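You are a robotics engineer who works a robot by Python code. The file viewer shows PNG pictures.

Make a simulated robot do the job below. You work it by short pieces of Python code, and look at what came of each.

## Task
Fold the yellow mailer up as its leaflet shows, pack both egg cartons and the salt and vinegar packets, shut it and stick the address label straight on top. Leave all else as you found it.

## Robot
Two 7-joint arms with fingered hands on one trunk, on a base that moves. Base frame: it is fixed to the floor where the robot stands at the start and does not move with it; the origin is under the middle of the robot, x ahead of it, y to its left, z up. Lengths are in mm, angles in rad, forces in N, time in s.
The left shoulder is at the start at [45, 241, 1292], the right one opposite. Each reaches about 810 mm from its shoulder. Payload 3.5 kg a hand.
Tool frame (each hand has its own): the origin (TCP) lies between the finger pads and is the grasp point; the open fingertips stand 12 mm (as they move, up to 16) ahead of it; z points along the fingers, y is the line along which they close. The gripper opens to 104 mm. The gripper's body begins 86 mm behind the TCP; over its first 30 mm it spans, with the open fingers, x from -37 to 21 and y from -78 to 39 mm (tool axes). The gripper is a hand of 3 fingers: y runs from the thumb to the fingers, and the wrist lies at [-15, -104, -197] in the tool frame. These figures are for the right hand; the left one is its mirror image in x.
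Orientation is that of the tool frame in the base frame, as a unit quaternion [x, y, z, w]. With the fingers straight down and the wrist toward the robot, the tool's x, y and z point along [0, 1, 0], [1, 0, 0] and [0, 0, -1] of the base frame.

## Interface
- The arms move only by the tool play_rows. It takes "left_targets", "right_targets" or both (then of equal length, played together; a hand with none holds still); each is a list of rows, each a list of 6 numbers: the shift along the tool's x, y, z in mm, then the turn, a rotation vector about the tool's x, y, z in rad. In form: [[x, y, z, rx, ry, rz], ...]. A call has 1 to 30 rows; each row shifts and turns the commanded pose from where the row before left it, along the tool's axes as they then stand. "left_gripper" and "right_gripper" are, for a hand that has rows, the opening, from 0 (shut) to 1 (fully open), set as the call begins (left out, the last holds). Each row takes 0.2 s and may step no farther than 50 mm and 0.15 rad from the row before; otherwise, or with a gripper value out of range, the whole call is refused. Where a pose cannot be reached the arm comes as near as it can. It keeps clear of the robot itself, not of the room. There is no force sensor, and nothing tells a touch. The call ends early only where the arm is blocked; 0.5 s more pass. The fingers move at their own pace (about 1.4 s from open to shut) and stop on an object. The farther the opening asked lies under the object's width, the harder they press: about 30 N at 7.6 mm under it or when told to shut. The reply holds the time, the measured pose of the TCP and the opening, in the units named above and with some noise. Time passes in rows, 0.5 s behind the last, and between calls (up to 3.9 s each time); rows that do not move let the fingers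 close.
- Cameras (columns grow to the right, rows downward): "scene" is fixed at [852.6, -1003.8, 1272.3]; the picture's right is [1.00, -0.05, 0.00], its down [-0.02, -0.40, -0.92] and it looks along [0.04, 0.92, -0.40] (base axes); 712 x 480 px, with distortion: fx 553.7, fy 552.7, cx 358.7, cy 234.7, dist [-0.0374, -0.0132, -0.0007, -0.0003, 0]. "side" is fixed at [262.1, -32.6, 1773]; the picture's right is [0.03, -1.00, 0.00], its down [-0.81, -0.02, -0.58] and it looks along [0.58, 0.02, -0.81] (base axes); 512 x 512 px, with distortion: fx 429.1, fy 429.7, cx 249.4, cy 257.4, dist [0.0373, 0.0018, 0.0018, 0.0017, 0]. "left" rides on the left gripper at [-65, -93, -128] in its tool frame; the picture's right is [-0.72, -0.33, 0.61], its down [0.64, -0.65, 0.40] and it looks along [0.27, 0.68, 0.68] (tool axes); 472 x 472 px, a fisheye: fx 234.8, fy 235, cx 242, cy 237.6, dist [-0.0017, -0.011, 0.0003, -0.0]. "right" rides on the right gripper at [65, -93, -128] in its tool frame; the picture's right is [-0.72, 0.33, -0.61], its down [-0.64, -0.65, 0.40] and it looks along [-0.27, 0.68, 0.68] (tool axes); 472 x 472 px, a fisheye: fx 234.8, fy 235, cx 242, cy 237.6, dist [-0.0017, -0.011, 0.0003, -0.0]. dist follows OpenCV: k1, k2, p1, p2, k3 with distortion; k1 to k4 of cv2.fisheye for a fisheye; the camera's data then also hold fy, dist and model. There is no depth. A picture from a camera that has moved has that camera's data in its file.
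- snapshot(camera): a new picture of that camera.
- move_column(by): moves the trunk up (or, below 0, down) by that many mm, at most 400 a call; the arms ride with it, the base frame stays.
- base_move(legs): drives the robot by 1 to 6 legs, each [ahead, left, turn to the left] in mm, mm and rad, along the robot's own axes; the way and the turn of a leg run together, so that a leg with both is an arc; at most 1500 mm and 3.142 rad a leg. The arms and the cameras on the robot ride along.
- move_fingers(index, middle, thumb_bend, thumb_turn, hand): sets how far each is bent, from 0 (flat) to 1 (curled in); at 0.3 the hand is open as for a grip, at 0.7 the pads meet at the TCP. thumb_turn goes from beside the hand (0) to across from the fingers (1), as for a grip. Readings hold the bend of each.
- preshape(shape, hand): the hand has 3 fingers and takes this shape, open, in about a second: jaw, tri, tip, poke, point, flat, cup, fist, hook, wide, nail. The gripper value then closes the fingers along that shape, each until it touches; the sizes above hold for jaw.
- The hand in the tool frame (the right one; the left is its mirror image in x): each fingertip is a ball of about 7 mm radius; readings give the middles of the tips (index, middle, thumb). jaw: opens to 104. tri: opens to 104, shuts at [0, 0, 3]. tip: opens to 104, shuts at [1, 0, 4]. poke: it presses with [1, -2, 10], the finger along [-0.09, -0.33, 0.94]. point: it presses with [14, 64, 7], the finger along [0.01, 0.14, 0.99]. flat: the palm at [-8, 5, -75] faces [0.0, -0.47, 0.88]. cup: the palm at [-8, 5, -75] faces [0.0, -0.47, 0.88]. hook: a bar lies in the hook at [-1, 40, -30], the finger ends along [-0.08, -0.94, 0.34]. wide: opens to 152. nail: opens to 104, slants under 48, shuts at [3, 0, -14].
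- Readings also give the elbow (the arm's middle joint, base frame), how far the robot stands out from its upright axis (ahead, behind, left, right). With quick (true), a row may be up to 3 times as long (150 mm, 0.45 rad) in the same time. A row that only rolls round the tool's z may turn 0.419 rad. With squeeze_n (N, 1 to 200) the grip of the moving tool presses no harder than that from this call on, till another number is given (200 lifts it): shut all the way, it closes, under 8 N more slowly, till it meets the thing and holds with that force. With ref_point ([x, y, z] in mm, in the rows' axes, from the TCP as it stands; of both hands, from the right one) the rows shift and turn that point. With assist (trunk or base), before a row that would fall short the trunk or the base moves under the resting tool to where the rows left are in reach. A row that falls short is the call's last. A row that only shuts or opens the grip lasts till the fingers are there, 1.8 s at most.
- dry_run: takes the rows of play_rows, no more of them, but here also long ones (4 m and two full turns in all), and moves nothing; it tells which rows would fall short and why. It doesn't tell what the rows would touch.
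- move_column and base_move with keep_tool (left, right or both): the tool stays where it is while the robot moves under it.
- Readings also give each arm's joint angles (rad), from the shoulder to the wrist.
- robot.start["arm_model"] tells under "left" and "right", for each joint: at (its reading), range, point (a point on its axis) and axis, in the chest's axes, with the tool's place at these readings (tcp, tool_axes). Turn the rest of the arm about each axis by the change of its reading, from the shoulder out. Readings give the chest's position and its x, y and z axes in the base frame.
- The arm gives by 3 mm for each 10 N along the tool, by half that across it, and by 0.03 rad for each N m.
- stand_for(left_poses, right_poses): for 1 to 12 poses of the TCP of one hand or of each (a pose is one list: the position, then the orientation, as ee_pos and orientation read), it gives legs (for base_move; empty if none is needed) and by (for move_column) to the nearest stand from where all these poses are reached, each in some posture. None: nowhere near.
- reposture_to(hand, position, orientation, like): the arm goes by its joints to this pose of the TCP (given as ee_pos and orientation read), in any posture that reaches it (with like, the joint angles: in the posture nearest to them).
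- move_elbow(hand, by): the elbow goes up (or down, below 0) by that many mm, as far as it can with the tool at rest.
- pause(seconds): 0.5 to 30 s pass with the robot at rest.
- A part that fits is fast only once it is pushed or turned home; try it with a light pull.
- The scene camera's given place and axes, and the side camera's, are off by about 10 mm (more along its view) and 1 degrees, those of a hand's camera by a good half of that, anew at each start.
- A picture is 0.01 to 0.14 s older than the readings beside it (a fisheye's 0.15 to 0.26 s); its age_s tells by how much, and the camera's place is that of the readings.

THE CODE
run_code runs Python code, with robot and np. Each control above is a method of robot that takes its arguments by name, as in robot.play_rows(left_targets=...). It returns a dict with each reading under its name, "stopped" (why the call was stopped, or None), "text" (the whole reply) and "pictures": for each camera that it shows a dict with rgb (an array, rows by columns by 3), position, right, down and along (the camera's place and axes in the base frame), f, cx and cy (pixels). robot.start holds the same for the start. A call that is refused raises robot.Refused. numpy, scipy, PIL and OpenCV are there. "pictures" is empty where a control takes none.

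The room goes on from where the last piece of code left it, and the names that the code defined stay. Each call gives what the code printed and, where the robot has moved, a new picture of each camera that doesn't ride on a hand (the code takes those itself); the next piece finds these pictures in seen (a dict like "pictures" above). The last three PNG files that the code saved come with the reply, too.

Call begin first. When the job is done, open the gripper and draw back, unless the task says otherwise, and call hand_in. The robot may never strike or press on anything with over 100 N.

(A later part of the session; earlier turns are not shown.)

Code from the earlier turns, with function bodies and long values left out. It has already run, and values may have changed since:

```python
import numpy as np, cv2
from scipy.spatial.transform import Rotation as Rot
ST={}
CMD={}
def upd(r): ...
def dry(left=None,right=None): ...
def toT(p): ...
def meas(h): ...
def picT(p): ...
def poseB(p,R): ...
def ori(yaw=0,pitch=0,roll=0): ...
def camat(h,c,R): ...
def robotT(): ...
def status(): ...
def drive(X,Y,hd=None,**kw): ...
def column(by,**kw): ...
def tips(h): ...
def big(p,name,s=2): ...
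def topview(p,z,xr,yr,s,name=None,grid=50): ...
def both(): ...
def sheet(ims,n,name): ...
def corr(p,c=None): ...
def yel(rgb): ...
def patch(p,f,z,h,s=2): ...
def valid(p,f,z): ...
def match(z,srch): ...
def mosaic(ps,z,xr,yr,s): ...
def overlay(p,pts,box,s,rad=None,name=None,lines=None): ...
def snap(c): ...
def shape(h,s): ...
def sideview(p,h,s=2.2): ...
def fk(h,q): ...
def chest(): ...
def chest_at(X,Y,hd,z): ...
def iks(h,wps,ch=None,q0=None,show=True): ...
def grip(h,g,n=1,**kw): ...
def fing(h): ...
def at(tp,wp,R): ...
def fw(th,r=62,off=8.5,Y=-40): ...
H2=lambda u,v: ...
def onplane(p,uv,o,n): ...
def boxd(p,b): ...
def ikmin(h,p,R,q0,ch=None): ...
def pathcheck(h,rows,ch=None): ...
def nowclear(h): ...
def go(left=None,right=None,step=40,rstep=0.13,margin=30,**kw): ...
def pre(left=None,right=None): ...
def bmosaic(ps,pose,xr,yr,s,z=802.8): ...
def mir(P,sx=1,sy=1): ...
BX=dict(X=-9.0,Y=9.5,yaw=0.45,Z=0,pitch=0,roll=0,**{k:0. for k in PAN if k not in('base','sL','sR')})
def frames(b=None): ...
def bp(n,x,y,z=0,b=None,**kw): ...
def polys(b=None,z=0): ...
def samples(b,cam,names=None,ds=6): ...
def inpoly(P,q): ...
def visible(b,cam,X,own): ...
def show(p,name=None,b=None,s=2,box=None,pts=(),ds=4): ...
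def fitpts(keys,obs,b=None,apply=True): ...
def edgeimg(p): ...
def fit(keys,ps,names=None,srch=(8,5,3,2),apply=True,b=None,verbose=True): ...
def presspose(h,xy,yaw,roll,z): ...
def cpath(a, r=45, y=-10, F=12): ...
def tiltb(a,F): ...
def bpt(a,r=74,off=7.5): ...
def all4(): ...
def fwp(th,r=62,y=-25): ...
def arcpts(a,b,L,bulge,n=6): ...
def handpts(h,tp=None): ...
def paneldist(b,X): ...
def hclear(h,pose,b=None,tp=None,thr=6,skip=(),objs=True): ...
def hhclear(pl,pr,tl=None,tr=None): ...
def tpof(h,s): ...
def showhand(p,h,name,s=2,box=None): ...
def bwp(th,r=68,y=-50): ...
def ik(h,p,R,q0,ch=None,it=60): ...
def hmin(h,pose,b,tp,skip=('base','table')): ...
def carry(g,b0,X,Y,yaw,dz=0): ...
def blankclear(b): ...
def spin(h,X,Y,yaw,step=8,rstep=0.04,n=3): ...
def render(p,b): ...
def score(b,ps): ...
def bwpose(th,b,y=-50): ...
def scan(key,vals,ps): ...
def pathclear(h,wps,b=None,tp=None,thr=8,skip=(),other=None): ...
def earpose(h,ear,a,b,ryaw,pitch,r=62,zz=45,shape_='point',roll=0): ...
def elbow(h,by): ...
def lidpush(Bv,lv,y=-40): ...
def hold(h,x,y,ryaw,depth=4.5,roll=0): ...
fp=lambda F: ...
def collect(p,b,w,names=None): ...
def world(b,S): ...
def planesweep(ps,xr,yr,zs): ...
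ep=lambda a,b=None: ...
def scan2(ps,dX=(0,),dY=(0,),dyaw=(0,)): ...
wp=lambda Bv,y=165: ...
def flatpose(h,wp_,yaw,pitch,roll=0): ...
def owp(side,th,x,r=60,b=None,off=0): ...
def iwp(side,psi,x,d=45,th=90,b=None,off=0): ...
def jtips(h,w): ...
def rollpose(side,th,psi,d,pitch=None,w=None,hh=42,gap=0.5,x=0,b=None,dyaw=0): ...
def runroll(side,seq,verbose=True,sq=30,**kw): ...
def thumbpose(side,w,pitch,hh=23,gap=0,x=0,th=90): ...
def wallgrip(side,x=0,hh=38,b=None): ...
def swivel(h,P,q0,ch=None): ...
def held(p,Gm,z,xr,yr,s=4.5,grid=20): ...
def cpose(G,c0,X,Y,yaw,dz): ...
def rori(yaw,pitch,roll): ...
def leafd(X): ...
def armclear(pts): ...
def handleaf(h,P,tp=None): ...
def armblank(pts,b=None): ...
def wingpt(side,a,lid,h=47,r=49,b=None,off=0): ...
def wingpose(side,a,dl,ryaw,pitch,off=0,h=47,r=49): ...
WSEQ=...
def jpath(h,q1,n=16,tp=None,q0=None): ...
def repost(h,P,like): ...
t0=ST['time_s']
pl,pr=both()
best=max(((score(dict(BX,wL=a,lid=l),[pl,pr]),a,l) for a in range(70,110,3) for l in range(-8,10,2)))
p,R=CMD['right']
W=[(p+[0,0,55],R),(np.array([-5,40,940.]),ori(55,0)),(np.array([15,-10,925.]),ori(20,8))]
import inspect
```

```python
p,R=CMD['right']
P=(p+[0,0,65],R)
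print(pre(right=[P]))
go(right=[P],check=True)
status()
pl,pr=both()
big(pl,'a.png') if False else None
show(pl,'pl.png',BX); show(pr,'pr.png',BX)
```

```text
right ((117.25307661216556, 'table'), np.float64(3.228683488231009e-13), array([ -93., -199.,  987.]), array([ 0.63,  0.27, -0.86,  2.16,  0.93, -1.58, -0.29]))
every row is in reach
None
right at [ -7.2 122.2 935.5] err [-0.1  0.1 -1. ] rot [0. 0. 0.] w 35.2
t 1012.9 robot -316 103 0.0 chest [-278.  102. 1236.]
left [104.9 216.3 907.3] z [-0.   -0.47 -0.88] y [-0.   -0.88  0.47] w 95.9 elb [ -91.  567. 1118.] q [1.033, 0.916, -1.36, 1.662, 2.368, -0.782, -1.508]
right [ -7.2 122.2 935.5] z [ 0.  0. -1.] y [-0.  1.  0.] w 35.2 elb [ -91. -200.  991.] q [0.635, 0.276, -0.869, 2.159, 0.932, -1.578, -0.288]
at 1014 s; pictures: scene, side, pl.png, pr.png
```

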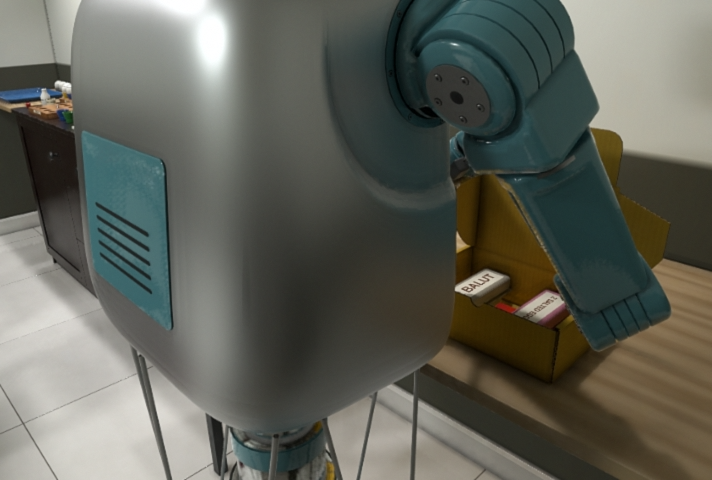

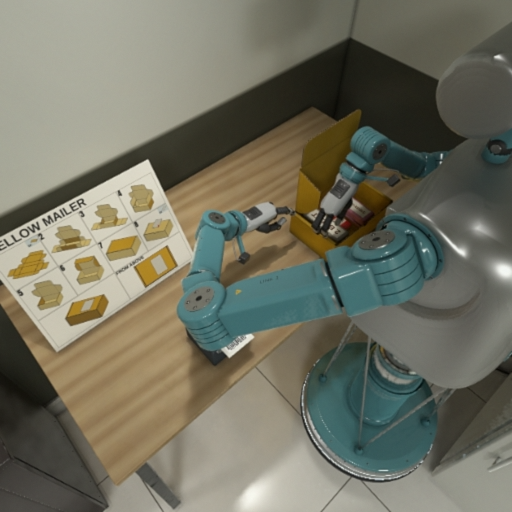

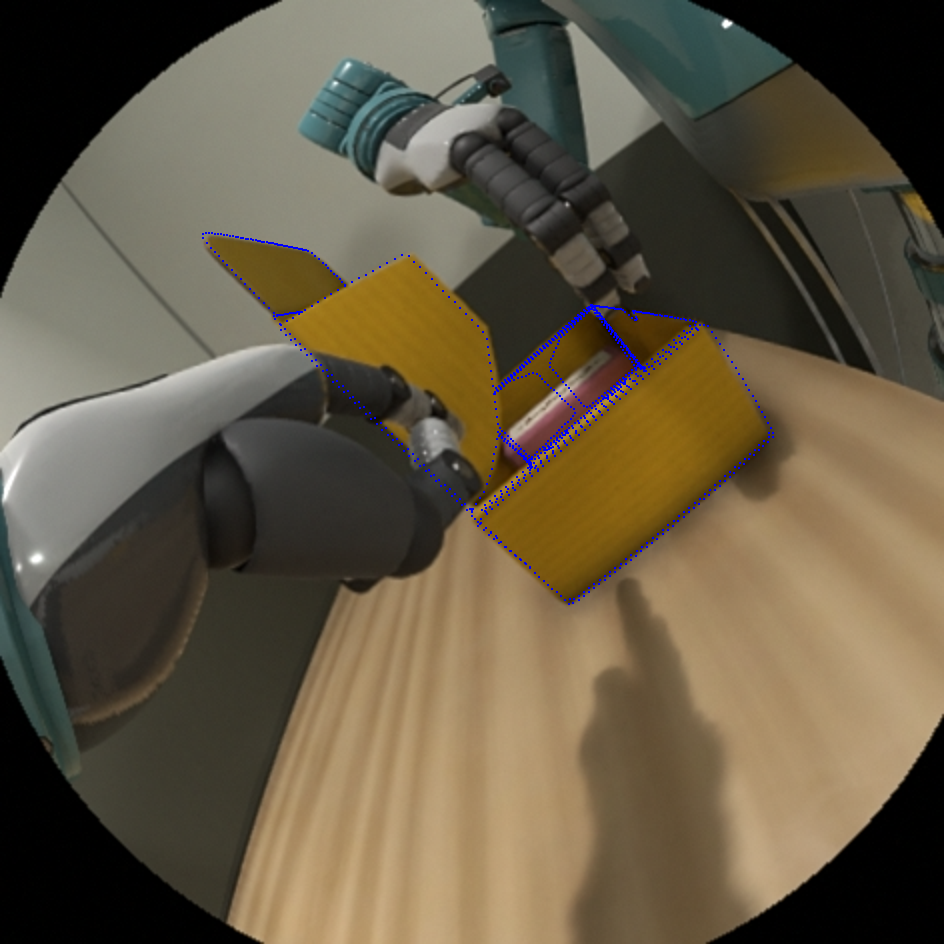

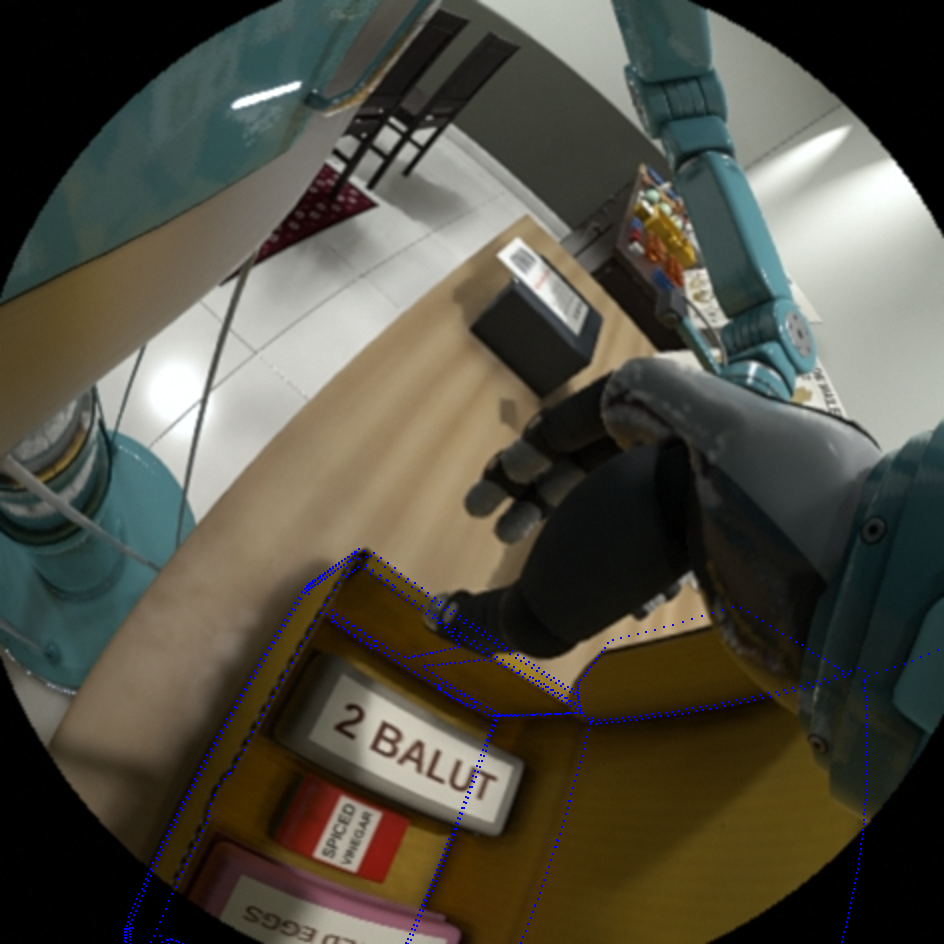

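```python
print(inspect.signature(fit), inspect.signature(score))
B0=dict(BX)
for a in [84,87,90,93,96,99,102]:
    b=dict(BX); b['wL']=a
    print(a, score(b,[pr]), score(b,[pl]))
b=dict(BX); b['wL']=94
show(pr,'pr.png',b); show(pl,'pl.png',b)
```

```text
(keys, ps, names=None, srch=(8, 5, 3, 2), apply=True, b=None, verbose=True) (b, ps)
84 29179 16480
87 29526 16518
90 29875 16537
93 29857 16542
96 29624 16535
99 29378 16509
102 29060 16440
at 1014 s; pictures: pr.png, pl.png
```

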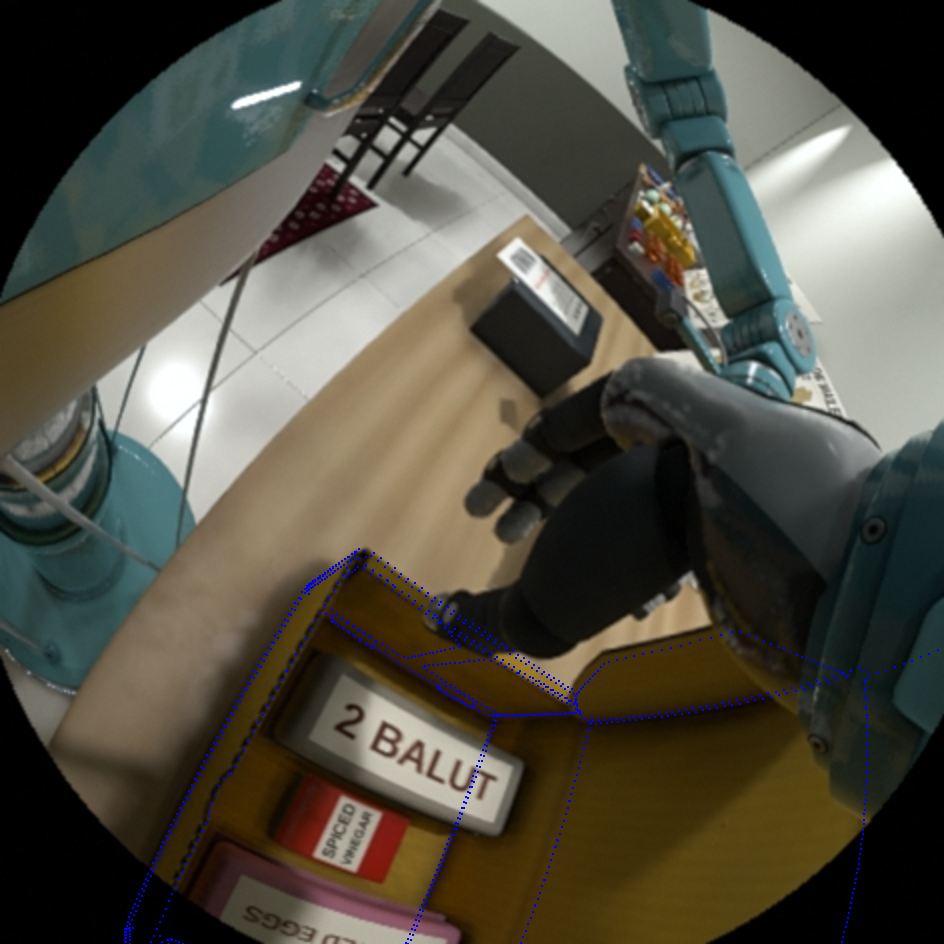

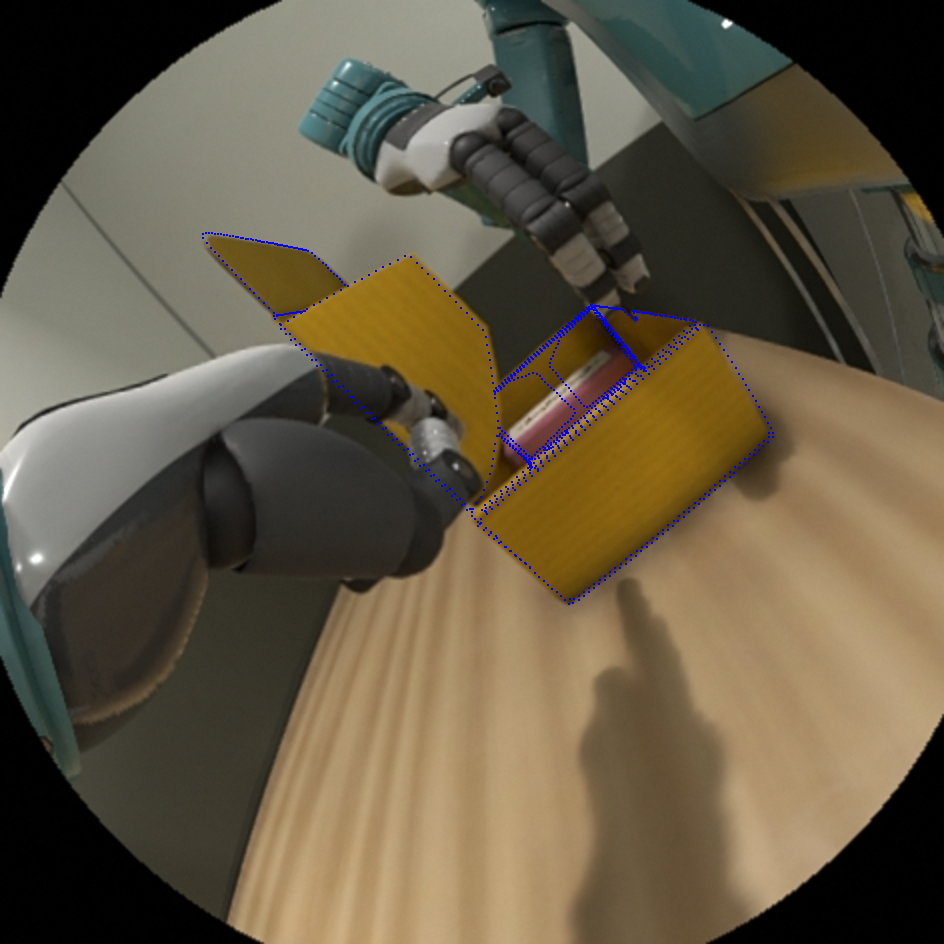

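```python
BX['wL']=91.5
wr=[wingpose('R',a,dl,ry,pt)[0] for a,dl,ry,pt in WSEQ]
for w in wr: print(w[0].round(1))
PLg=(bp('base',-55,-120.2,67),ori(BX['yaw']-90,0))
print(PLg[0])
print(iks('right',wr))
print(iks('left',[PLg]))
```

```text
[ 172.7 -210.4  901.5]
[ 154.1 -211.2  902.3]
[ 135.6 -209.5  900.1]
[ 119.8 -204.9  897.5]
[ 109.6 -197.2  898.3]
[ 102.5 -187.4  901.8]
[  99.7 -174.7  904.7]
[  98.  -160.6  904.2]
[  98.8 -147.1  902.5]
[  -5.594 -120.542  869.8  ]
right [ 173. -210.  902.] err 64.2 q [ 1.18  0.56 -0.96  0.42  2.09 -1.9  -2.1 ] elb [ -14. -278. 1122.] wr [ 242. -359. 1041.]
right [ 154. -211.  902.] err 0.0 q [ 1.05  0.7  -0.91  0.63  2.15 -1.82 -1.97] elb [ -49. -316. 1106.] wr [ 210. -388. 1028.]
right [ 136. -210.  900.] err 0.0 q [ 0.91  0.8  -0.8   0.87  2.16 -1.73 -1.87] elb [ -82. -341. 1093.] wr [ 186. -388. 1025.]
right [ 120. -205.  897.] err 0.0 q [ 0.76  0.86 -0.65  1.06  2.14 -1.65 -1.78] elb [-112. -355. 1080.] wr [ 160. -386. 1023.]
right [ 110. -197.  898.] err 0.0 q [ 0.62  0.88 -0.52  1.2   2.11 -1.59 -1.7 ] elb [-135. -361. 1070.] wr [ 141. -380. 1024.]
right [ 103. -187.  902.] err 0.0 q [ 0.49  0.88 -0.38  1.34  2.07 -1.52 -1.6 ] elb [-157. -364. 1058.] wr [ 121. -372. 1027.]
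right [ 100. -175.  905.] err 0.0 q [ 0.38  0.84 -0.25  1.43  2.03 -1.47 -1.53] elb [-174. -358. 1043.] wr [ 105. -364. 1023.]
right [  98. -161.  904.] err 0.0 q [ 0.29  0.77 -0.13  1.49  2.   -1.43 -1.49] elb [-190. -347. 1025.] wr [  89. -356. 1013.]
right [  99. -147.  902.] err 0.0 q [ 0.21  0.7  -0.04  1.54  1.96 -1.39 -1.46] elb [-204. -332. 1007.] wr [  75. -347. 1001.]
[(array([ 1.181,  0.559, -0.959,  0.42 ,  2.09 , -1.903, -2.104]), np.float64(64.19603609131036), array([[-258.183,  -71.675, 1234.322],
       [-258.071, -138.673, 1234.322],
       [-190.473, -186.598, 1198.034],
       [ -13.97 , -278.415, 1121.748],
       [  62.164, -320.686, 1087.393],
       [ 241.767, -358.555, 1041.168],
       [ 226.936, -311.066, 1017.712]])), (array([ 1.054,  0.703, -0.908,  0.628,  2.152, -1.815, -1.97 ]), np.float64(4.617378323662024e-13), array([[-258.183,  -71.675, 1234.322],
       [-258.071, -138.673, 1234.322],
       [-201.843, -197.106, 1194.231],
       [ -48.508, -316.105, 1106.304],
       [  29.248, -356.011, 1072.765],
       [ 210.272, -387.839, 1027.536],
       [ 199.126, -339.289, 1004.212]])), (array([ 0.91 ,  0.801, -0.797,  0.871,  2.161, -1.729, -1.869]), np.float64(6.093318702701254e-13), array([[-258.183,  -71.675, 1234.322],
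       [-258.071, -138.673, 1234.322],
       [-212.512, -203.58 , 1190.791],
       [ -81.743, -340.659, 1093.257],
       [   0.589, -372.812, 1062.42 ],
       [ 185.577, -387.975, 1025.297],
       [ 176.139, -339.062, 1001.979]])), (array([ 0.755,  0.855, -0.652,  1.056,  2.139, -1.651, -1.781]), np.float64(1.1071050889279587e-13), array([[-258.183,  -71.675, 1234.322],
       [-258.071, -138.673, 1234.322],
       [-221.97 , -206.921, 1187.179],
       [-111.704, -354.661, 1080.319],
       [ -26.585, -381.27 , 1051.86 ],
       [ 160.387, -385.695, 1022.693],
       [ 153.529, -336.35 ,  999.38 ]])), (array([ 0.624,  0.876, -0.519,  1.199,  2.109, -1.587, -1.698]), np.float64(2.7646184938515643e-13), array([[-258.183,  -71.675, 1234.322],
       [-258.071, -138.673, 1234.322],
       [-229.163, -208.136, 1184.094],
       [-134.756, -361.018, 1069.554],
       [ -47.508, -383.309, 1043.976],
       [ 140.638, -379.906, 1023.515],
       [ 136.377, -330.267, 1000.208]])), (array([ 0.49 ,  0.877, -0.377,  1.338,  2.066, -1.517, -1.601]), np.float64(3.319771486345977e-13), array([[-258.183,  -71.675, 1234.322],
       [-258.071, -138.673, 1234.322],
       [-236.123, -208.205, 1180.775],
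       [-157.261, -363.603, 1058.146],
       [ -68.047, -381.919, 1036.494],
       [ 120.729, -371.829, 1026.971],
       [ 119.948, -322.01 , 1003.672]])), (array([ 0.381,  0.838, -0.247,  1.426,  2.031, -1.469, -1.531]), np.float64(2.0628480883699263e-13), array([[-258.183,  -71.675, 1234.322],
       [-258.071, -138.673, 1234.322],
       [-241.369, -205.934, 1176.178],
       [-174.346, -358.083, 1042.893],
       [ -84.228, -374.906, 1023.945],
       [ 104.759, -364.268, 1023.385],
       [ 107.499, -313.732, 1001.844]])), (array([ 0.286,  0.774, -0.133,  1.49 ,  1.997, -1.429, -1.486]), np.float64(2.32260198001733e-13), array([[-258.183,  -71.675, 1234.322],
       [-258.071, -138.673, 1234.322],
       [-246.242, -201.919, 1170.731],
       [-190.336, -346.653, 1024.672],
       [ -99.937, -363.391, 1007.029],
       [  89.113, -355.925, 1012.823],
       [  95.503, -304.652,  993.965]])), (array([ 0.213,  0.7  , -0.043,  1.538,  1.959, -1.391, -1.456]), np.float64(4.523429018319049e-13), array([[-258.183,  -71.675, 1234.322],
       [-258.071, -138.673, 1234.322],
       [-250.423, -196.953, 1165.554],
       [-204.149, -331.855, 1007.228],
       [-113.745, -349.214,  990.226],
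       [  75.234, -346.712, 1000.719],
       [  85.362, -295.11 ,  984.593]]))]
left [  -6. -121.  870.] err 0.0 q [ 1.14 -0.17 -1.6   1.42  1.   -0.92  0.06] elb [  -8.  263. 1085.] wr [   8.  -16. 1067.]
[(array([ 1.14 , -0.171, -1.599,  1.425,  1.001, -0.915,  0.065]), np.float64(2.380190937577767e-13), array([[-258.761,  275.317, 1234.322],
       [-258.872,  342.315, 1234.322],
       [-182.161,  327.023, 1188.916],
       [  -7.667,  263.089, 1084.721],
       [  14.07 ,  173.349, 1069.187],
       [   7.658,  -15.823, 1067.111],
       [   8.218,  -48.89 , 1023.148]]))]
at 1014 s; pictures: none, as the robot has not moved
```

```python
w0=wingpose('R',0,0,103,28,off=12)[0]
for (X,Y,z) in [(-316,103,1236),(-300,103,1236),(-290,90,1236),(-300,70,1236),(-290,70,1236),(-300,50,1236),(-316,50,1236)]:
    ch=chest_at(X,Y,0,z)
    rr=iks('right',[w0]+wr,ch=ch,show=False); rl=iks('left',[(PLg[0]+[0,0,65],PLg[1]),PLg],ch=ch,show=False)
    print((X,Y,z),'R err',[round(float(r[1]),0) for r in rr],'q4',rr[0][0].round(2),'clr',min(armclear(r[2]) for r in rr),'| L',[round(float(r[1]),0) for r in rl],rl[0][0].round(2))
print(robot.start['arm_model']['right'].keys() if isinstance(robot.start['arm_model']['right'],dict) else type(robot.start['arm_model']['right']))
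am=robot.start['arm_model']['right']
print([j['range'] for j in am['joints']] if 'joints' in am else am)
```

```text
(-316, 103, 1236) R err [189.0, 142.0, 31.0, 0.0, 0.0, 0.0, 0.0, 0.0, 0.0, 0.0] q4 [ 1.24  0.46 -1.05  0.42  2.09 -1.95 -2.22] clr (84.06494052169023, 'wallR') | L [0.0, 0.0] [ 1.32 -0.17 -1.6   1.48  1.17 -0.93  0.13]
(-300, 103, 1236) R err [139.0, 55.0, 0.0, 0.0, 0.0, 0.0, 0.0, 0.0, 0.0, 0.0] q4 [ 1.2   0.5  -1.05  0.42  2.12 -1.94 -2.18] clr (78.7561898349216, 'wallR') | L [0.0, 0.0] [ 1.3  -0.17 -1.6   1.54  1.12 -0.95  0.19]
(-290, 90, 1236) R err [47.0, 0.0, 0.0, 0.0, 0.0, 0.0, 0.0, 0.0, 0.0, 0.0] q4 [ 1.14  0.55 -0.94  0.42  2.08 -1.89 -2.08] clr (69.16923493462701, 'wallR') | L [0.0, 0.0] [ 1.31 -0.13 -1.62  1.62  1.09 -0.96  0.25]
(-300, 70, 1236) R err [55.0, 0.0, 0.0, 0.0, 0.0, 0.0, 0.0, 0.0, 0.0, 0.0] q4 [ 1.15  0.5  -0.92  0.42  2.05 -1.87 -2.06] clr (61.97388438149278, 'wallR') | L [0.0, 0.0] [ 1.33 -0.06 -1.63  1.67  1.12 -0.94  0.24]
(-290, 70, 1236) R err [0.0, 0.0, 0.0, 0.0, 0.0, 0.0, 0.0, 0.0, 0.0, 0.0] q4 [ 1.07  0.58 -0.88  0.52  2.08 -1.82 -1.97] clr (59.27013335381628, 'wallR') | L [0.0, 0.0] [ 1.32 -0.06 -1.63  1.7   1.09 -0.95  0.27]
(-300, 50, 1236) R err [0.0, 0.0, 0.0, 0.0, 0.0, 0.0, 0.0, 0.0, 0.0, 0.0] q4 [ 1.08  0.53 -0.86  0.49  2.04 -1.8  -1.96] clr (52.45316283624612, 'wallR') | L [0.0, 0.0] [ 1.34  0.   -1.63  1.75  1.11 -0.93  0.25]
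(-316, 50, 1236) R err [107.0, 0.0, 0.0, 0.0, 0.0, 0.0, 0.0, 0.0, 0.0, 0.0] q4 [ 1.19  0.42 -0.94  0.42  2.04 -1.86 -2.09] clr (57.18615708533912, 'wallR') | L [0.0, 0.0] [ 1.35  0.01 -1.63  1.7   1.17 -0.91  0.19]
dict_keys(['at', 'range', 'point', 'axis', 'slides', 'tcp', 'tool_axes'])
{'at': [0.55362, 0.02374, -0.39654, 2.15461, -0.04363, -1.99683, 0.37682], 'range': [[-1.15192, 2.96706], [-0.40143, 2.56563], [-2.56563, 2.56563], [0.03491, 2.51327], [-2.86234, 2.86234], [-2.00713, 2.00713], [-3.00197, 3.00197]], 'point': [[20.0, -173.5, 0.0], [20.0, -240.5, 0.0], [67.6, -242.7, -76.9], [201.2, -236.6, -242.8], [259.2, -201.2, -178.4], [329.0, -137.7, -14.3], [365.1, -137.7, -55.8]], 'axis': [[0.0, -1.0, 0.0], [-0.8506, 0.0, -0.5258], [0.5256, -0.0237, -0.8504], [0.317, -0.9221, 0.2217], [0.369, 0.3353, 0.8669], [0.2786, -0.9297, 0.241], [0.6549, 0.0004, -0.7557]], 'slides': [False, False, False, False, False, False, False], 'tcp': [446.7, -122.5, -203.9], 'tool_axes': [[-0.0007, 1.0, 0.0], [0.9977, 0.0007, 0.0682], [0.0682, 0.0, -0.9977]]}
at 1014 s; pictures: none, as the robot has not moved
```

```python
R1=[(np.array([-7,-100,945.]),ori(90,0)),(np.array([10,-290,945.]),ori(90,20))]
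L1=[(np.array([95,260,930.]),ori(-90,28)),(np.array([-5,260,960.]),ori(-90,10))]
pathclear('right',R1,tp=tpof('right',0.35),thr=30); pathclear('left',L1,tp=tpof('left','point'),thr=30)
_=iks('right',R1); _=iks('left',L1)
dry(right=R1); dry(left=L1)
```

```text
right path: [('wrist~wallR', 23.0)] other hand (74, 'index_d', 'middle')
left path: [] other hand (19, 'index_tip', 'middle')
right [  -7. -100.  945.] err 0.0 q [ 0.44  1.11 -0.53  2.3   1.56 -1.24 -0.71] elb [-186. -403. 1105.] wr [   8. -204. 1142.]
right [  10. -290.  945.] err 0.0 q [-0.09  1.19  0.14  1.59  2.19 -1.56 -1.64] elb [-251. -420. 1122.] wr [  25. -456. 1095.]
left [ 95. 260. 930.] err 0.0 q [ 0.61  0.89 -0.69  1.72  2.05 -1.1  -1.31] elb [-142.  566. 1067.] wr [ 110.  445. 1055.]
left [ -5. 260. 960.] err 0.0 q [ 0.63  1.16 -0.78  2.29  1.69 -1.   -0.74] elb [-171.  610. 1124.] wr [  10.  397. 1136.]
at 1014 s; pictures: scene, side
```

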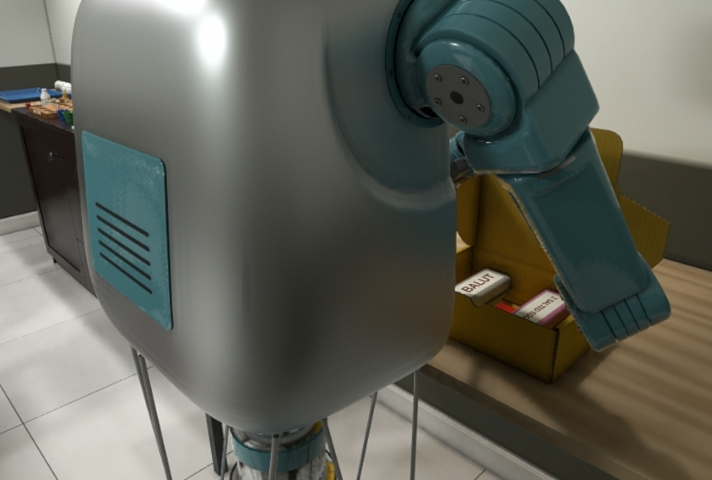

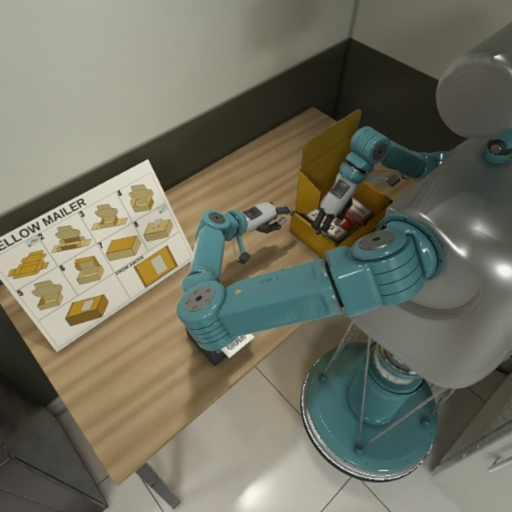

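```python
go(left=[L1[0]],check=True)
go(right=[(np.array([-7,-60,945.]),ori(90,0))],check=True)
go(left=[(np.array([-5,250,960.]),ori(-90,5))],check=True)
status()
drive(-290,65,0)
status()
```

```text
left at [ 94.2 260.1 931.7] err [-0.8  0.1  1.7] rot [ 0.001 -0.003  0.001] w 95.9
right at [ -8.  -60.5 945.2] err [-1.  -0.5  0.2] rot [ 0.003 -0.003  0.006] w 35.2
left at [ -4.3 250.2 962. ] err [0.7 0.2 2. ] rot [ 0.001 -0.005  0.002] w 95.9
t 1017.2 robot -316 103 0.0 chest [-277.  103. 1238.]
left [ -4.3 250.2 962. ] z [ 0.   -0.09 -1.  ] y [ 0.   -1.    0.09] w 95.9 elb [-127.  614. 1192.] q [1.332, 1.189, -1.539, 2.33, 1.662, -0.799, -0.592]
right [ -7.9 -60.4 945.1] z [ 0. -0. -1.] y [-0.  1. -0.] w 35.2 elb [-169. -355. 1040.] q [0.398, 0.834, -0.433, 2.328, 1.384, -1.473, -0.604]
t 1018.6 robot -291 63 0.2 chest [-253.   66. 1238.]
left [ 19.2 212.9 961.3] z [ 0.   -0.09 -1.  ] y [-0.   -1.    0.09] w 95.9 elb [-101.  575. 1190.] q [1.33, 1.187, -1.538, 2.325, 1.67, -0.799, -0.6]
right [ 17.8 -97.4 946.2] z [ 0. -0. -1.] y [-0.  1. -0.] w 35.2 elb [-145. -388. 1042.] q [0.398, 0.834, -0.433, 2.328, 1.384, -1.473, -0.604]
at 1019 s; pictures: scene, side
```

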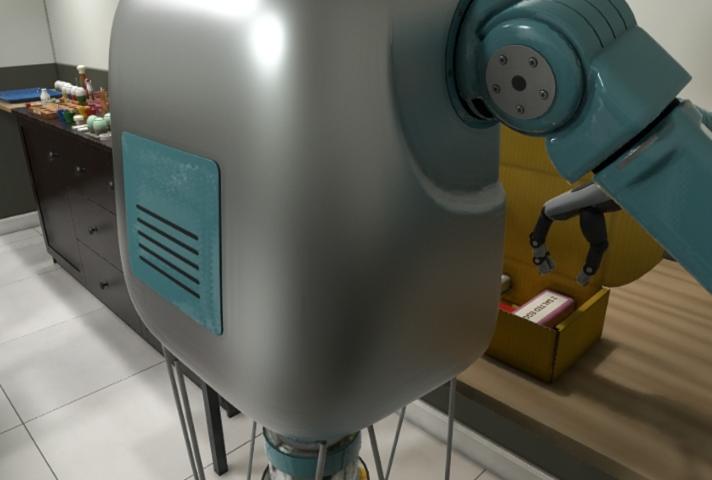

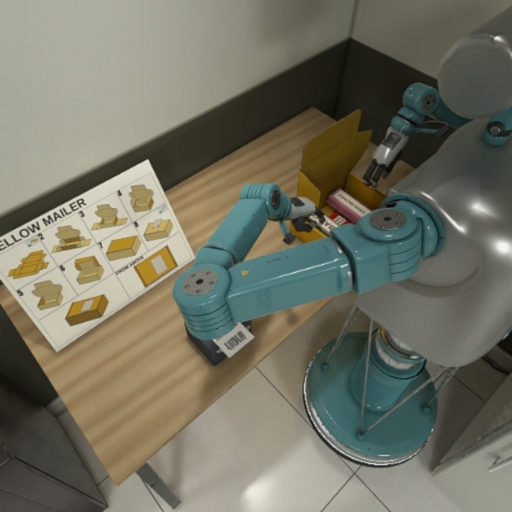

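```python
shape('right','point'); shape('left','jaw'); grip('left',0.33,4)
pl,pr=both()
fit(['X','Y','yaw','lid','wL'],[pl,pr])
print(BX)
show(pl,'pl.png',BX); show(pr,'pr.png',BX)
tpR=tpof('right','point')
w0=wingpose('R',0,0,103,28,off=12)[0]
R2=[(np.array([18,-285,945.]),ori(90,0)),(np.array([120,-285,925.]),ori(96,8)),(np.array([180,-275,915.]),ori(100,12)),(w0[0]+[4,-15,3],ori(103,24)),w0]
pathclear('right',R2,tp=tpR,thr=35)
rr=iks('right',R2); print([armclear(r[2]) for r in rr]); dry(right=R2)
```

```text
{'X': 49.7, 'Y': -0.6, 'yaw': 0.1, 'lid': 4.9, 'wL': 84.7} n 1043 med 0.68
{'X': 49.7, 'Y': -0.6, 'yaw': 0.1, 'Z': 0, 'pitch': 0, 'roll': 0, 'F': 89.3, 'B': 86.1, 'lid': 4.9, 'tuck': 0.7, 'eFL': 90, 'eBL': 90, 'wL': 84.7, 'oL': 90, 'iL': 180, 'eFR': 90, 'eBR': 90, 'wR': -0.8, 'oR': 90, 'iR': 180}
right path: [('index_tip~wR', 16.0), ('index_d~wR', 17.0), ('index~wR', 20.0), ('thumb_tip~wR', 28.0)] other hand (210, 'middle', 'index')
right [  18. -285.  945.] err 0.0 q [-0.29  1.29  0.26  2.04  1.89 -1.33 -1.27] elb [-235. -468. 1155.] wr [  33. -389. 1142.]
right [ 120. -285.  925.] err 0.0 q [ 0.7   1.11 -0.64  1.48  1.98 -1.49 -1.54] elb [-129. -438. 1125.] wr [ 149. -414. 1106.]
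right [ 180. -275.  915.] err 0.0 q [ 1.03  0.9  -0.94  1.04  2.03 -1.6  -1.74] elb [ -57. -397. 1126.] wr [ 220. -413. 1086.]
right [ 189. -228.  903.] err 0.0 q [ 1.04  0.72 -0.9   0.77  2.11 -1.72 -1.87] elb [ -26. -356. 1106.] wr [ 243. -396. 1041.]
right [ 185. -213.  900.] err 0.0 q [ 1.    0.68 -0.85  0.75  2.13 -1.74 -1.88] elb [ -26. -348. 1096.] wr [ 241. -390. 1026.]
[(-5.592747928543645, 'wallR'), (13.875605847031238, 'wallR'), (41.792998560234196, 'wallR'), (76.07515632557818, 'wallR'), (83.5935508381931, 'wallR')]
at 1025 s; pictures: scene, side, pl.png, pr.png
```

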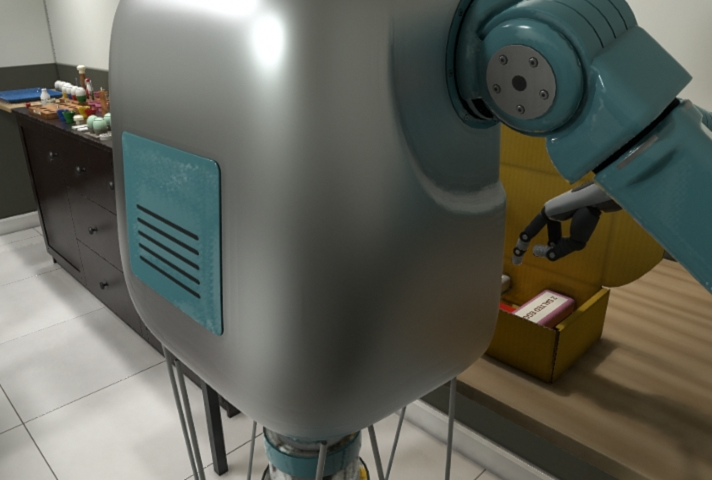

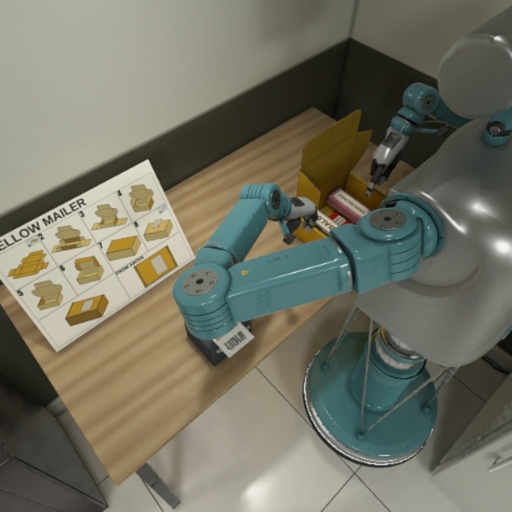

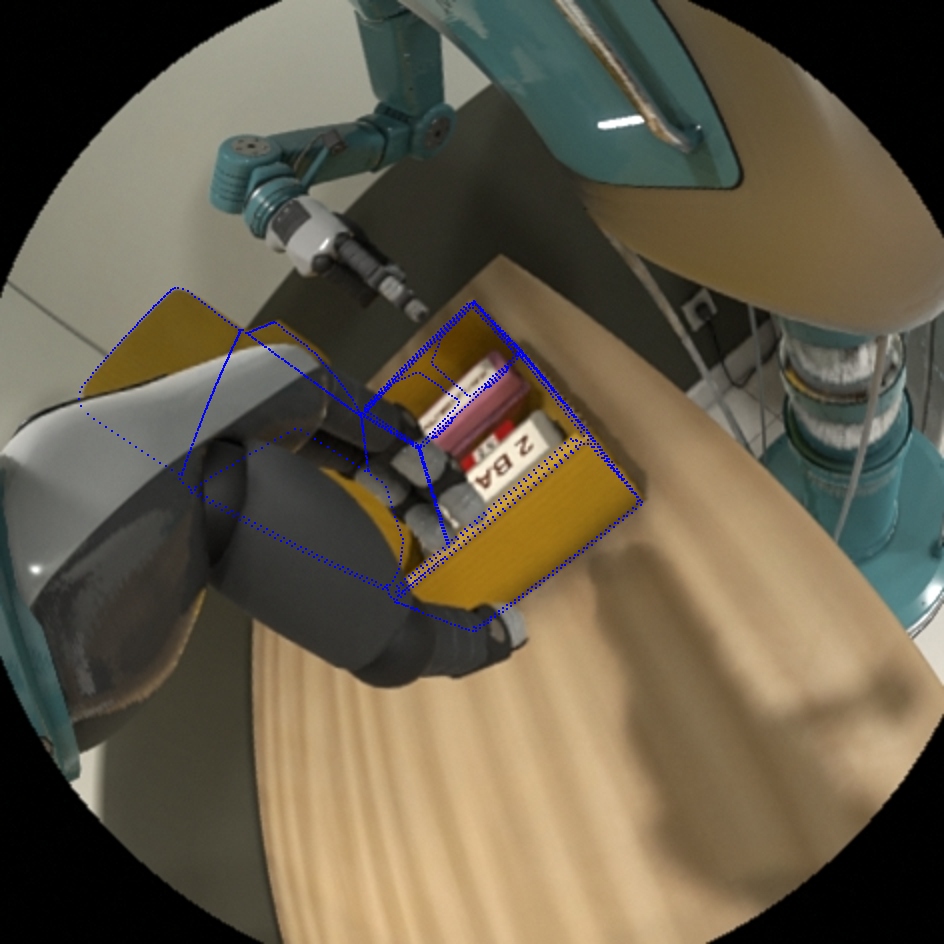

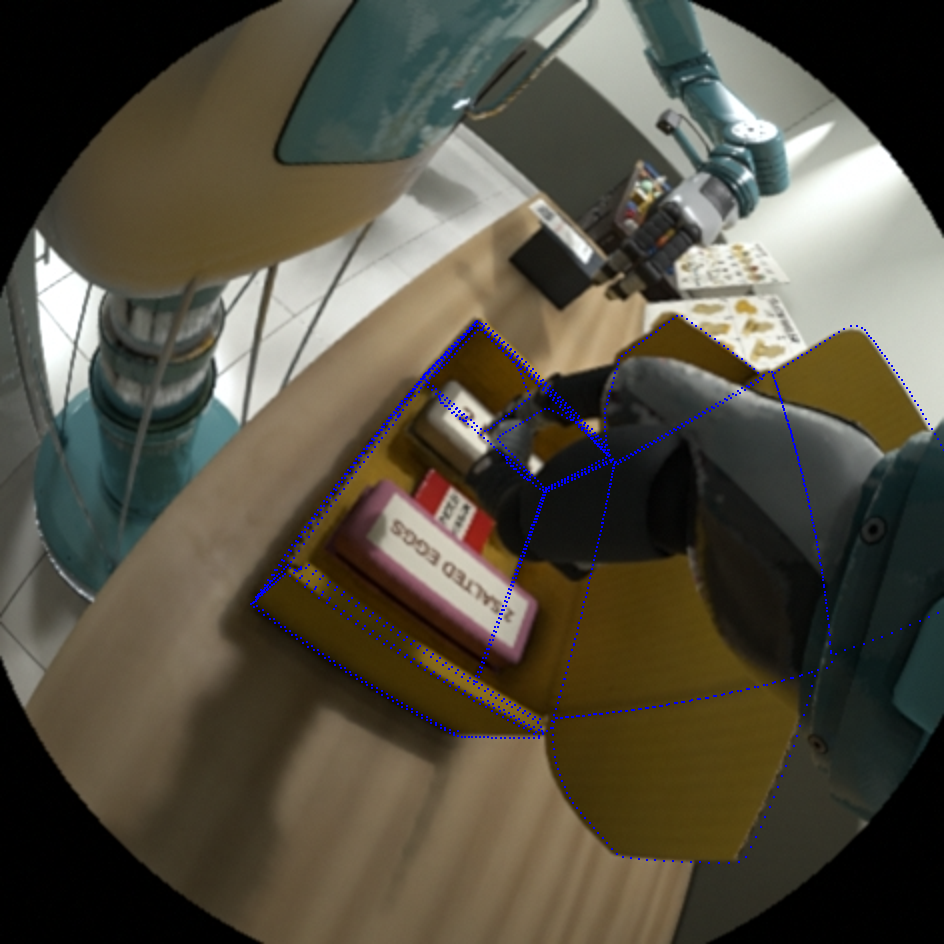

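```python
BX['wL']=91.5
w0=wingpose('R',0,0,103,28,off=12)[0]
def tipat(h,pt,yaw,pitch,s='point'): return at(tpof(h,s)[0],np.array(pt,float),ori(yaw,pitch))
tipw0=w0[0]+w0[1].apply(tpR[0]); print(tipw0)
for name,R2 in {
 'a':[tipat('right',(70,-100,940),70,5),tipat('right',(90,-205,935),55,5),tipat('right',(170,-215,930),65,5),tipat('right',(190,-195,928),88,12),tipat('right',tipw0+[6,-15,0],100,22),w0],
 'b':[tipat('right',(80,-100,935),70,5),tipat('right',(95,-205,915),60,0),tipat('right',(175,-205,915),75,0),tipat('right',(185,-185,922),95,10),tipat('right',tipw0+[6,-10,0],101,22),w0]}.items():
    print(name); pathclear('right',R2,tp=tpR,thr=35)
    rr=iks('right',R2); print([int(armclear(r[2])[0]) for r in rr])
```

```text
[ 159.191 -161.409  930.206]
a
right path: [('index_tip~wR', 16.0), ('index_d~wR', 17.0), ('index~wR', 20.0), ('thumb_tip~wR', 28.0), ('middle~wR', 34.0)] other hand (205, 'middle', 'index_d')
right [  61. -164.  935.] err 0.0 q [ 0.15  1.08 -0.23  2.23  1.47 -1.11 -0.6 ] elb [-197. -438. 1089.] wr [  33. -283. 1122.]
right [  64. -264.  930.] err 0.0 q [-0.34  1.11  0.3   2.13  1.57 -1.04 -0.69] elb [-262. -450. 1111.] wr [   7. -372. 1117.]
right [ 155. -278.  925.] err 0.0 q [ 0.42  1.08 -0.32  1.68  1.7  -1.2  -0.98] elb [-159. -437. 1102.] wr [ 118. -394. 1112.]
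right [ 201. -258.  915.] err 0.0 q [ 0.89  0.87 -0.7   1.14  1.91 -1.49 -1.52] elb [ -68. -393. 1104.] wr [ 211. -401. 1086.]
right [ 188. -232.  907.] err 0.0 q [ 0.99  0.76 -0.84  0.89  2.08 -1.66 -1.79] elb [ -41. -369. 1103.] wr [ 233. -398. 1050.]
right [ 185. -213.  900.] err 0.0 q [ 1.    0.68 -0.85  0.75  2.12 -1.74 -1.88] elb [ -26. -348. 1096.] wr [ 241. -390. 1026.]
[23, 12, 21, 49, 66, 83]
b
right path: [('index~wR', 16.0), ('index_tip~wR', 16.0), ('index_d~wR', 17.0), ('middle~wR', 24.0), ('palm~wR', 25.0), ('thumb_tip~wR', 28.0), ('middle~lid', 35.0)] other hand (205, 'middle', 'index_d')
right [  71. -164.  930.] err 0.0 q [ 0.2   1.05 -0.27  2.18  1.46 -1.12 -0.62] elb [-190. -434. 1083.] wr [  43. -283. 1117.]
right [  75. -267.  915.] err 0.0 q [-0.13  1.26  0.01  2.05  1.61 -0.99 -0.73] elb [-225. -463. 1139.] wr [  35. -365. 1112.]
right [ 171. -270.  915.] err 0.0 q [ 0.69  1.02 -0.58  1.54  1.68 -1.31 -1.09] elb [-117. -424. 1107.] wr [ 159. -375. 1112.]
right [ 204. -246.  911.] err 0.0 q [ 1.01  0.83 -0.87  1.07  1.93 -1.52 -1.6 ] elb [ -48. -383. 1115.] wr [ 230. -381. 1087.]
right [ 189. -227.  907.] err 0.0 q [ 1.    0.75 -0.86  0.89  2.08 -1.66 -1.8 ] elb [ -37. -366. 1104.] wr [ 237. -391. 1050.]
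right [ 185. -213.  900.] err 0.0 q [ 1.    0.68 -0.85  0.75  2.12 -1.74 -1.88] elb [ -26. -348. 1096.] wr [ 241. -390. 1026.]
[28, 0, 37, 61, 70, 83]
at 1025 s; pictures: none, as the robot has not moved
```

```python
R2=[tipat('right',(80,-100,940),72,8),tipat('right',(100,-200,925),70,10),tipat('right',(170,-205,920),75,10),tipat('right',(185,-190,925),90,14),tipat('right',tipw0+[6,-15,0],100,22),w0]
pathclear('right',R2,tp=tpR,thr=35)
X,Y,hd=robotT()[:3] if len(robotT())>=3 else (0,0,0)
print(robotT())
for z in [1238,1290,1340]:
    rr=iks('right',R2,ch=chest_at(-291,63,0.2,z),show=False); print(z,[int(armclear(r[2])[0]) for r in rr],[int(r[1]) for r in rr],[r[2][3].round() for r in rr][:3])
rr=iks('right',R2,show=False)
print(swivel('right',R2[1],rr[1][0]))
```

```text
right path: [('index~wR', 15.0), ('index_tip~wR', 16.0), ('index_d~wR', 17.0), ('middle~wR', 20.0), ('palm~wR', 23.0), ('thumb_tip~wR', 28.0)] other hand (205, 'middle', 'index_d')
(np.float64(-291.07022018124786), np.float64(62.49973538855912), np.float64(0.003508421642438253))
1238 [32, 17, 34, 58, 75, 87] [0, 0, 0, 0, 0, 0] [array([-195., -429., 1076.]), array([-218., -442., 1092.]), array([-134., -415., 1085.])]
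1290 [47, 28, 46, 73, 79, 138] [0, 0, 0, 0, 0, 120] [array([-205., -415., 1105.]), array([-218., -427., 1120.]), array([-133., -398., 1114.])]
1340 [63, 40, 61, 76, 139, 165] [0, 0, 0, 0, 153, 205] [array([-211., -399., 1135.]), array([-216., -410., 1147.]), array([-126., -377., 1145.])]
[(-14, array([ 1.722,  1.468, -2.123,  1.858,  2.38 , -0.69 , -1.439]), array([[-232.705, -108.503, 1235.634],
       [-232.57 , -175.506, 1235.634],
       [-223.156, -265.483, 1236.134],
       [-176.097, -472.928, 1223.29 ],
       [ -94.32 , -466.854, 1178.122],
       [  58.205, -397.242, 1090.24 ],
       [  72.043, -359.501, 1052.697]])), (-13, array([ 1.576,  1.475, -1.963,  1.858,  2.353, -0.702, -1.419]), array([[-232.705, -108.503, 1235.634],
       [-232.57 , -175.506, 1235.634],
       [-223.85 , -265.551, 1234.844],
       [-178.248, -473.137, 1219.306],
       [ -95.893, -467.007, 1175.208],
       [  58.203, -397.243, 1090.239],
       [  72.043, -359.501, 1052.697]])), (-12, array([ 1.427,  1.48 , -1.804,  1.858,  2.33 , -0.714, -1.403]), array([[-232.705, -108.503, 1235.634],
       [-232.57 , -175.506, 1235.634],
       [-224.452, -265.59 , 1233.69 ],
       [-180.12 , -473.257, 1215.746],
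       [ -97.262, -467.095, 1172.605],
       [  58.202, -397.244, 1090.238],
       [  72.043, -359.501, 1052.697]])), (-11, array([ 1.278,  1.482, -1.644,  1.858,  2.309, -0.724, -1.388]), array([[-232.705, -108.503, 1235.634],
       [-232.57 , -175.506, 1235.634],
       [-225.001, -265.608, 1232.606],
       [-181.833, -473.312, 1212.404],
       [ -98.514, -467.137, 1170.162],
       [  58.202, -397.244, 1090.237],
       [  72.043, -359.501, 1052.697]])), (-10, array([ 1.129,  1.482, -1.485,  1.858,  2.289, -0.735, -1.373]), array([[-232.705, -108.503, 1235.634],
       [-232.57 , -175.506, 1235.634],
       [-225.528, -265.608, 1231.539],
       [-183.477, -473.314, 1209.118],
       [ -99.717, -467.139, 1167.758],
       [  58.201, -397.245, 1090.236],
       [  72.043, -359.501, 1052.697]])), (-9, array([ 0.98 ,  1.48 , -1.325,  1.859,  2.269, -0.746, -1.359]), array([[-232.705, -108.503, 1235.634],
       [-232.57 , -175.506, 1235.634],
       [-226.058, -265.591, 1230.438],
       [-185.131, -473.262, 1205.73 ],
       [-100.926, -467.101, 1165.281],
       [  58.2  , -397.246, 1090.235],
       [  72.043, -359.501, 1052.697]])), (-8, array([ 0.832,  1.475, -1.165,  1.859,  2.247, -0.758, -1.345]), array([[-232.705, -108.503, 1235.634],
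       [-232.57 , -175.506, 1235.634],
       [-226.617, -265.553, 1229.246],
       [-186.873, -473.145, 1202.067],
       [-102.2  , -467.016, 1162.603],
       [  58.199, -397.247, 1090.234],
       [  72.043, -359.501, 1052.697]])), (-7, array([ 0.685,  1.467, -1.005,  1.859,  2.224, -0.772, -1.329]), array([[-232.705, -108.503, 1235.634],
       [-232.57 , -175.506, 1235.634],
       [-227.235, -265.485, 1227.888],
       [-188.799, -472.936, 1197.896],
       [-103.607, -466.864, 1159.554],
       [  58.198, -397.247, 1090.233],
       [  72.043, -359.501, 1052.697]])), (-6, array([ 0.539,  1.455, -0.845,  1.859,  2.197, -0.789, -1.311]), array([[-232.705, -108.503, 1235.634],
       [-232.57 , -175.506, 1235.634],
       [-227.956, -265.369, 1226.25 ],
       [-191.037, -472.578, 1192.873],
       [-105.244, -466.603, 1155.881],
       [  58.197, -397.248, 1090.231],
       [  72.043, -359.501, 1052.697]])), (-5, array([ 0.398,  1.437, -0.684,  1.859,  2.163, -0.811, -1.289]), array([[-232.705, -108.503, 1235.634],
       [-232.57 , -175.506, 1235.634],
       [-228.842, -265.166, 1224.149],
       [-193.784, -471.952, 1186.424],
       [-107.252, -466.146, 1151.168],
       [  58.196, -397.249, 1090.23 ],
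       [  72.043, -359.501, 1052.697]])), (-4, array([ 0.265,  1.408, -0.524,  1.859,  2.12 , -0.843, -1.262]), array([[-232.705, -108.503, 1235.634],
       [-232.57 , -175.506, 1235.634],
       [-229.989, -264.79 , 1221.263],
       [-197.327, -470.791, 1177.569],
       [-109.841, -465.298, 1144.694],
       [  58.194, -397.251, 1090.228],
       [  72.043, -359.501, 1052.697]])), (-3, array([ 0.148,  1.363, -0.368,  1.859,  2.061, -0.889, -1.227]), array([[-232.705, -108.503, 1235.634],
       [-232.57 , -175.506, 1235.634],
       [-231.504, -264.047, 1217.085],
       [-201.996, -468.502, 1164.743],
       [-113.255, -463.626, 1135.319],
       [  58.193, -397.253, 1090.225],
       [  72.043, -359.501, 1052.697]])), (-2, array([ 0.061,  1.295, -0.224,  1.859,  1.984, -0.958, -1.185]), array([[-232.705, -108.503, 1235.634],
       [-232.57 , -175.506, 1235.634],
       [-233.383, -262.571, 1211.064],
       [-207.777, -463.957, 1146.255],
       [-117.481, -460.306, 1121.803],
       [  58.191, -397.255, 1090.222],
       [  72.043, -359.501, 1052.697]])), (-1, array([ 0.013,  1.201, -0.1  ,  1.859,  1.892, -1.053, -1.142]), array([[-232.705, -108.503, 1235.634],
       [-232.57 , -175.506, 1235.634],
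       [-235.3  , -259.891, 1203.133],
       [-213.672, -455.705, 1121.89 ],
       [-121.79 , -454.277, 1103.993],
       [  58.189, -397.258, 1090.219],
       [  72.043, -359.501, 1052.697]])), (1, array([ 0.011,  0.971,  0.093,  1.859,  1.7  , -1.295, -1.082]), array([[-232.705, -108.503, 1235.634],
       [-232.57 , -175.506, 1235.634],
       [-237.076, -250.202, 1184.796],
       [-219.12 , -425.899, 1065.554],
       [-125.772, -432.494, 1062.812],
       [  58.187, -397.261, 1090.214],
       [  72.043, -359.501, 1052.697]])), (2, array([ 0.038,  0.848,  0.173,  1.859,  1.608, -1.427, -1.071]), array([[-232.705, -108.503, 1235.634],
       [-232.57 , -175.506, 1235.634],
       [-236.308, -243.422, 1175.988],
       [-216.752, -405.045, 1038.492],
       [-124.042, -417.252, 1043.031],
       [  58.186, -397.262, 1090.213],
       [  72.043, -359.501, 1052.697]])), (3, array([ 0.075,  0.726,  0.25 ,  1.859,  1.518, -1.56 , -1.072]), array([[-232.705, -108.503, 1235.634],
       [-232.57 , -175.506, 1235.634],
       [-234.332, -235.643, 1168.073],
       [-210.672, -381.126, 1014.178],
       [-119.598, -399.769, 1025.257],
       [  58.186, -397.262, 1090.214],
       [  72.043, -359.501, 1052.697]])), (4, array([ 0.12 ,  0.607,  0.325,  1.859,  1.426, -1.694, -1.085]), array([[-232.705, -108.503, 1235.634],
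       [-232.57 , -175.506, 1235.634],
       [-231.201, -227.14 , 1161.365],
       [-201.041, -354.984,  993.572],
       [-112.559, -380.662, 1010.194],
       [  58.187, -397.261, 1090.215],
       [  72.043, -359.501, 1052.697]])), (5, array([ 0.171,  0.491,  0.4  ,  1.859,  1.332, -1.824, -1.111]), array([[-232.705, -108.503, 1235.634],
       [-232.57 , -175.506, 1235.634],
       [-227.039, -218.22 , 1156.081],
       [-188.244, -327.563,  977.345],
       [-103.205, -360.619,  998.333],
       [  58.188, -397.26 , 1090.216],
       [  72.043, -359.501, 1052.697]])), (6, array([ 0.228,  0.381,  0.476,  1.859,  1.232, -1.949, -1.15 ]), array([[-232.705, -108.503, 1235.634],
       [-232.57 , -175.506, 1235.634],
       [-222.037, -209.216, 1152.349],
       [-172.866, -299.885,  965.887],
       [ -91.964, -340.388,  989.956],
       [  58.189, -397.257, 1090.219],
       [  72.043, -359.501, 1052.697]]))]
at 1025 s; pictures: none, as the robot has not moved
```

```python
from scipy.spatial.transform import Slerp
def interp(P0,P1,t):
    R=Slerp([0,1],Rot.concatenate([P0[1],P1[1]]))(t)
    return (P0[0]+(P1[0]-P0[0])*t,R)
def elbT(h): return toT(ST[h+'_elbow'])
def goe(wps,lim=-395,stepmm=35):
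    for P in wps:
        P0=CMD['right']; n=int(np.ceil(max(np.linalg.norm(P[0]-P0[0])/stepmm,(P0[1].inv()*P[1]).magnitude()/0.15,1)))
        for i in range(1,n+1):
            if elbT('right')[1]<lim:
                elbow('right',-40)
            Q=interp(P0,P,i/n)
            go(right=[Q],check=True,quiet=True)
            e=np.linalg.norm(meas('right')[0]-Q[0])
            if e>6 or elbT('right')[1]<-435: print('halt',e,elbT('right')); return False
        print(meas('right')[0].round(1),elbT('right').round())
    return True
elbow('right',-50)
print(elbT('right'))
goe(R2[:3])
status()
```

```text
right elbow [-156. -340.  993.] (121.78141519644123, 'wallR') None [0.284, 0.595, -0.225, 2.327, 1.288, -1.735, -0.672] [-0.4  0.1 -0.4]
[-156.165 -340.048  993.3  ]
[  73.2 -164.4  930.7] [-199. -356.  992.]
[  89.5 -262.2  913.3] [-210. -378. 1010.]
[ 167.1 -268.1  906. ] [-125. -369. 1027.]
t 1032.2 robot -291 62 0.2 chest [-253.   64. 1237.]
left [ 19.9 212.  961.5] z [ 0.   -0.09 -1.  ] y [-0.   -1.    0.09] w 35.6 elb [-104.  574. 1189.] q [1.332, 1.187, -1.538, 2.325, 1.67, -0.801, -0.599]
right [ 167.1 -268.1  906. ] z [ 0.04  0.17 -0.98] y [0.25 0.95 0.18] w 0.1 elb [-125. -369. 1027.] q [0.454, 0.691, 0.01, 1.477, 1.471, -1.628, -1.232]
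at 1032 s; pictures: scene, side
```

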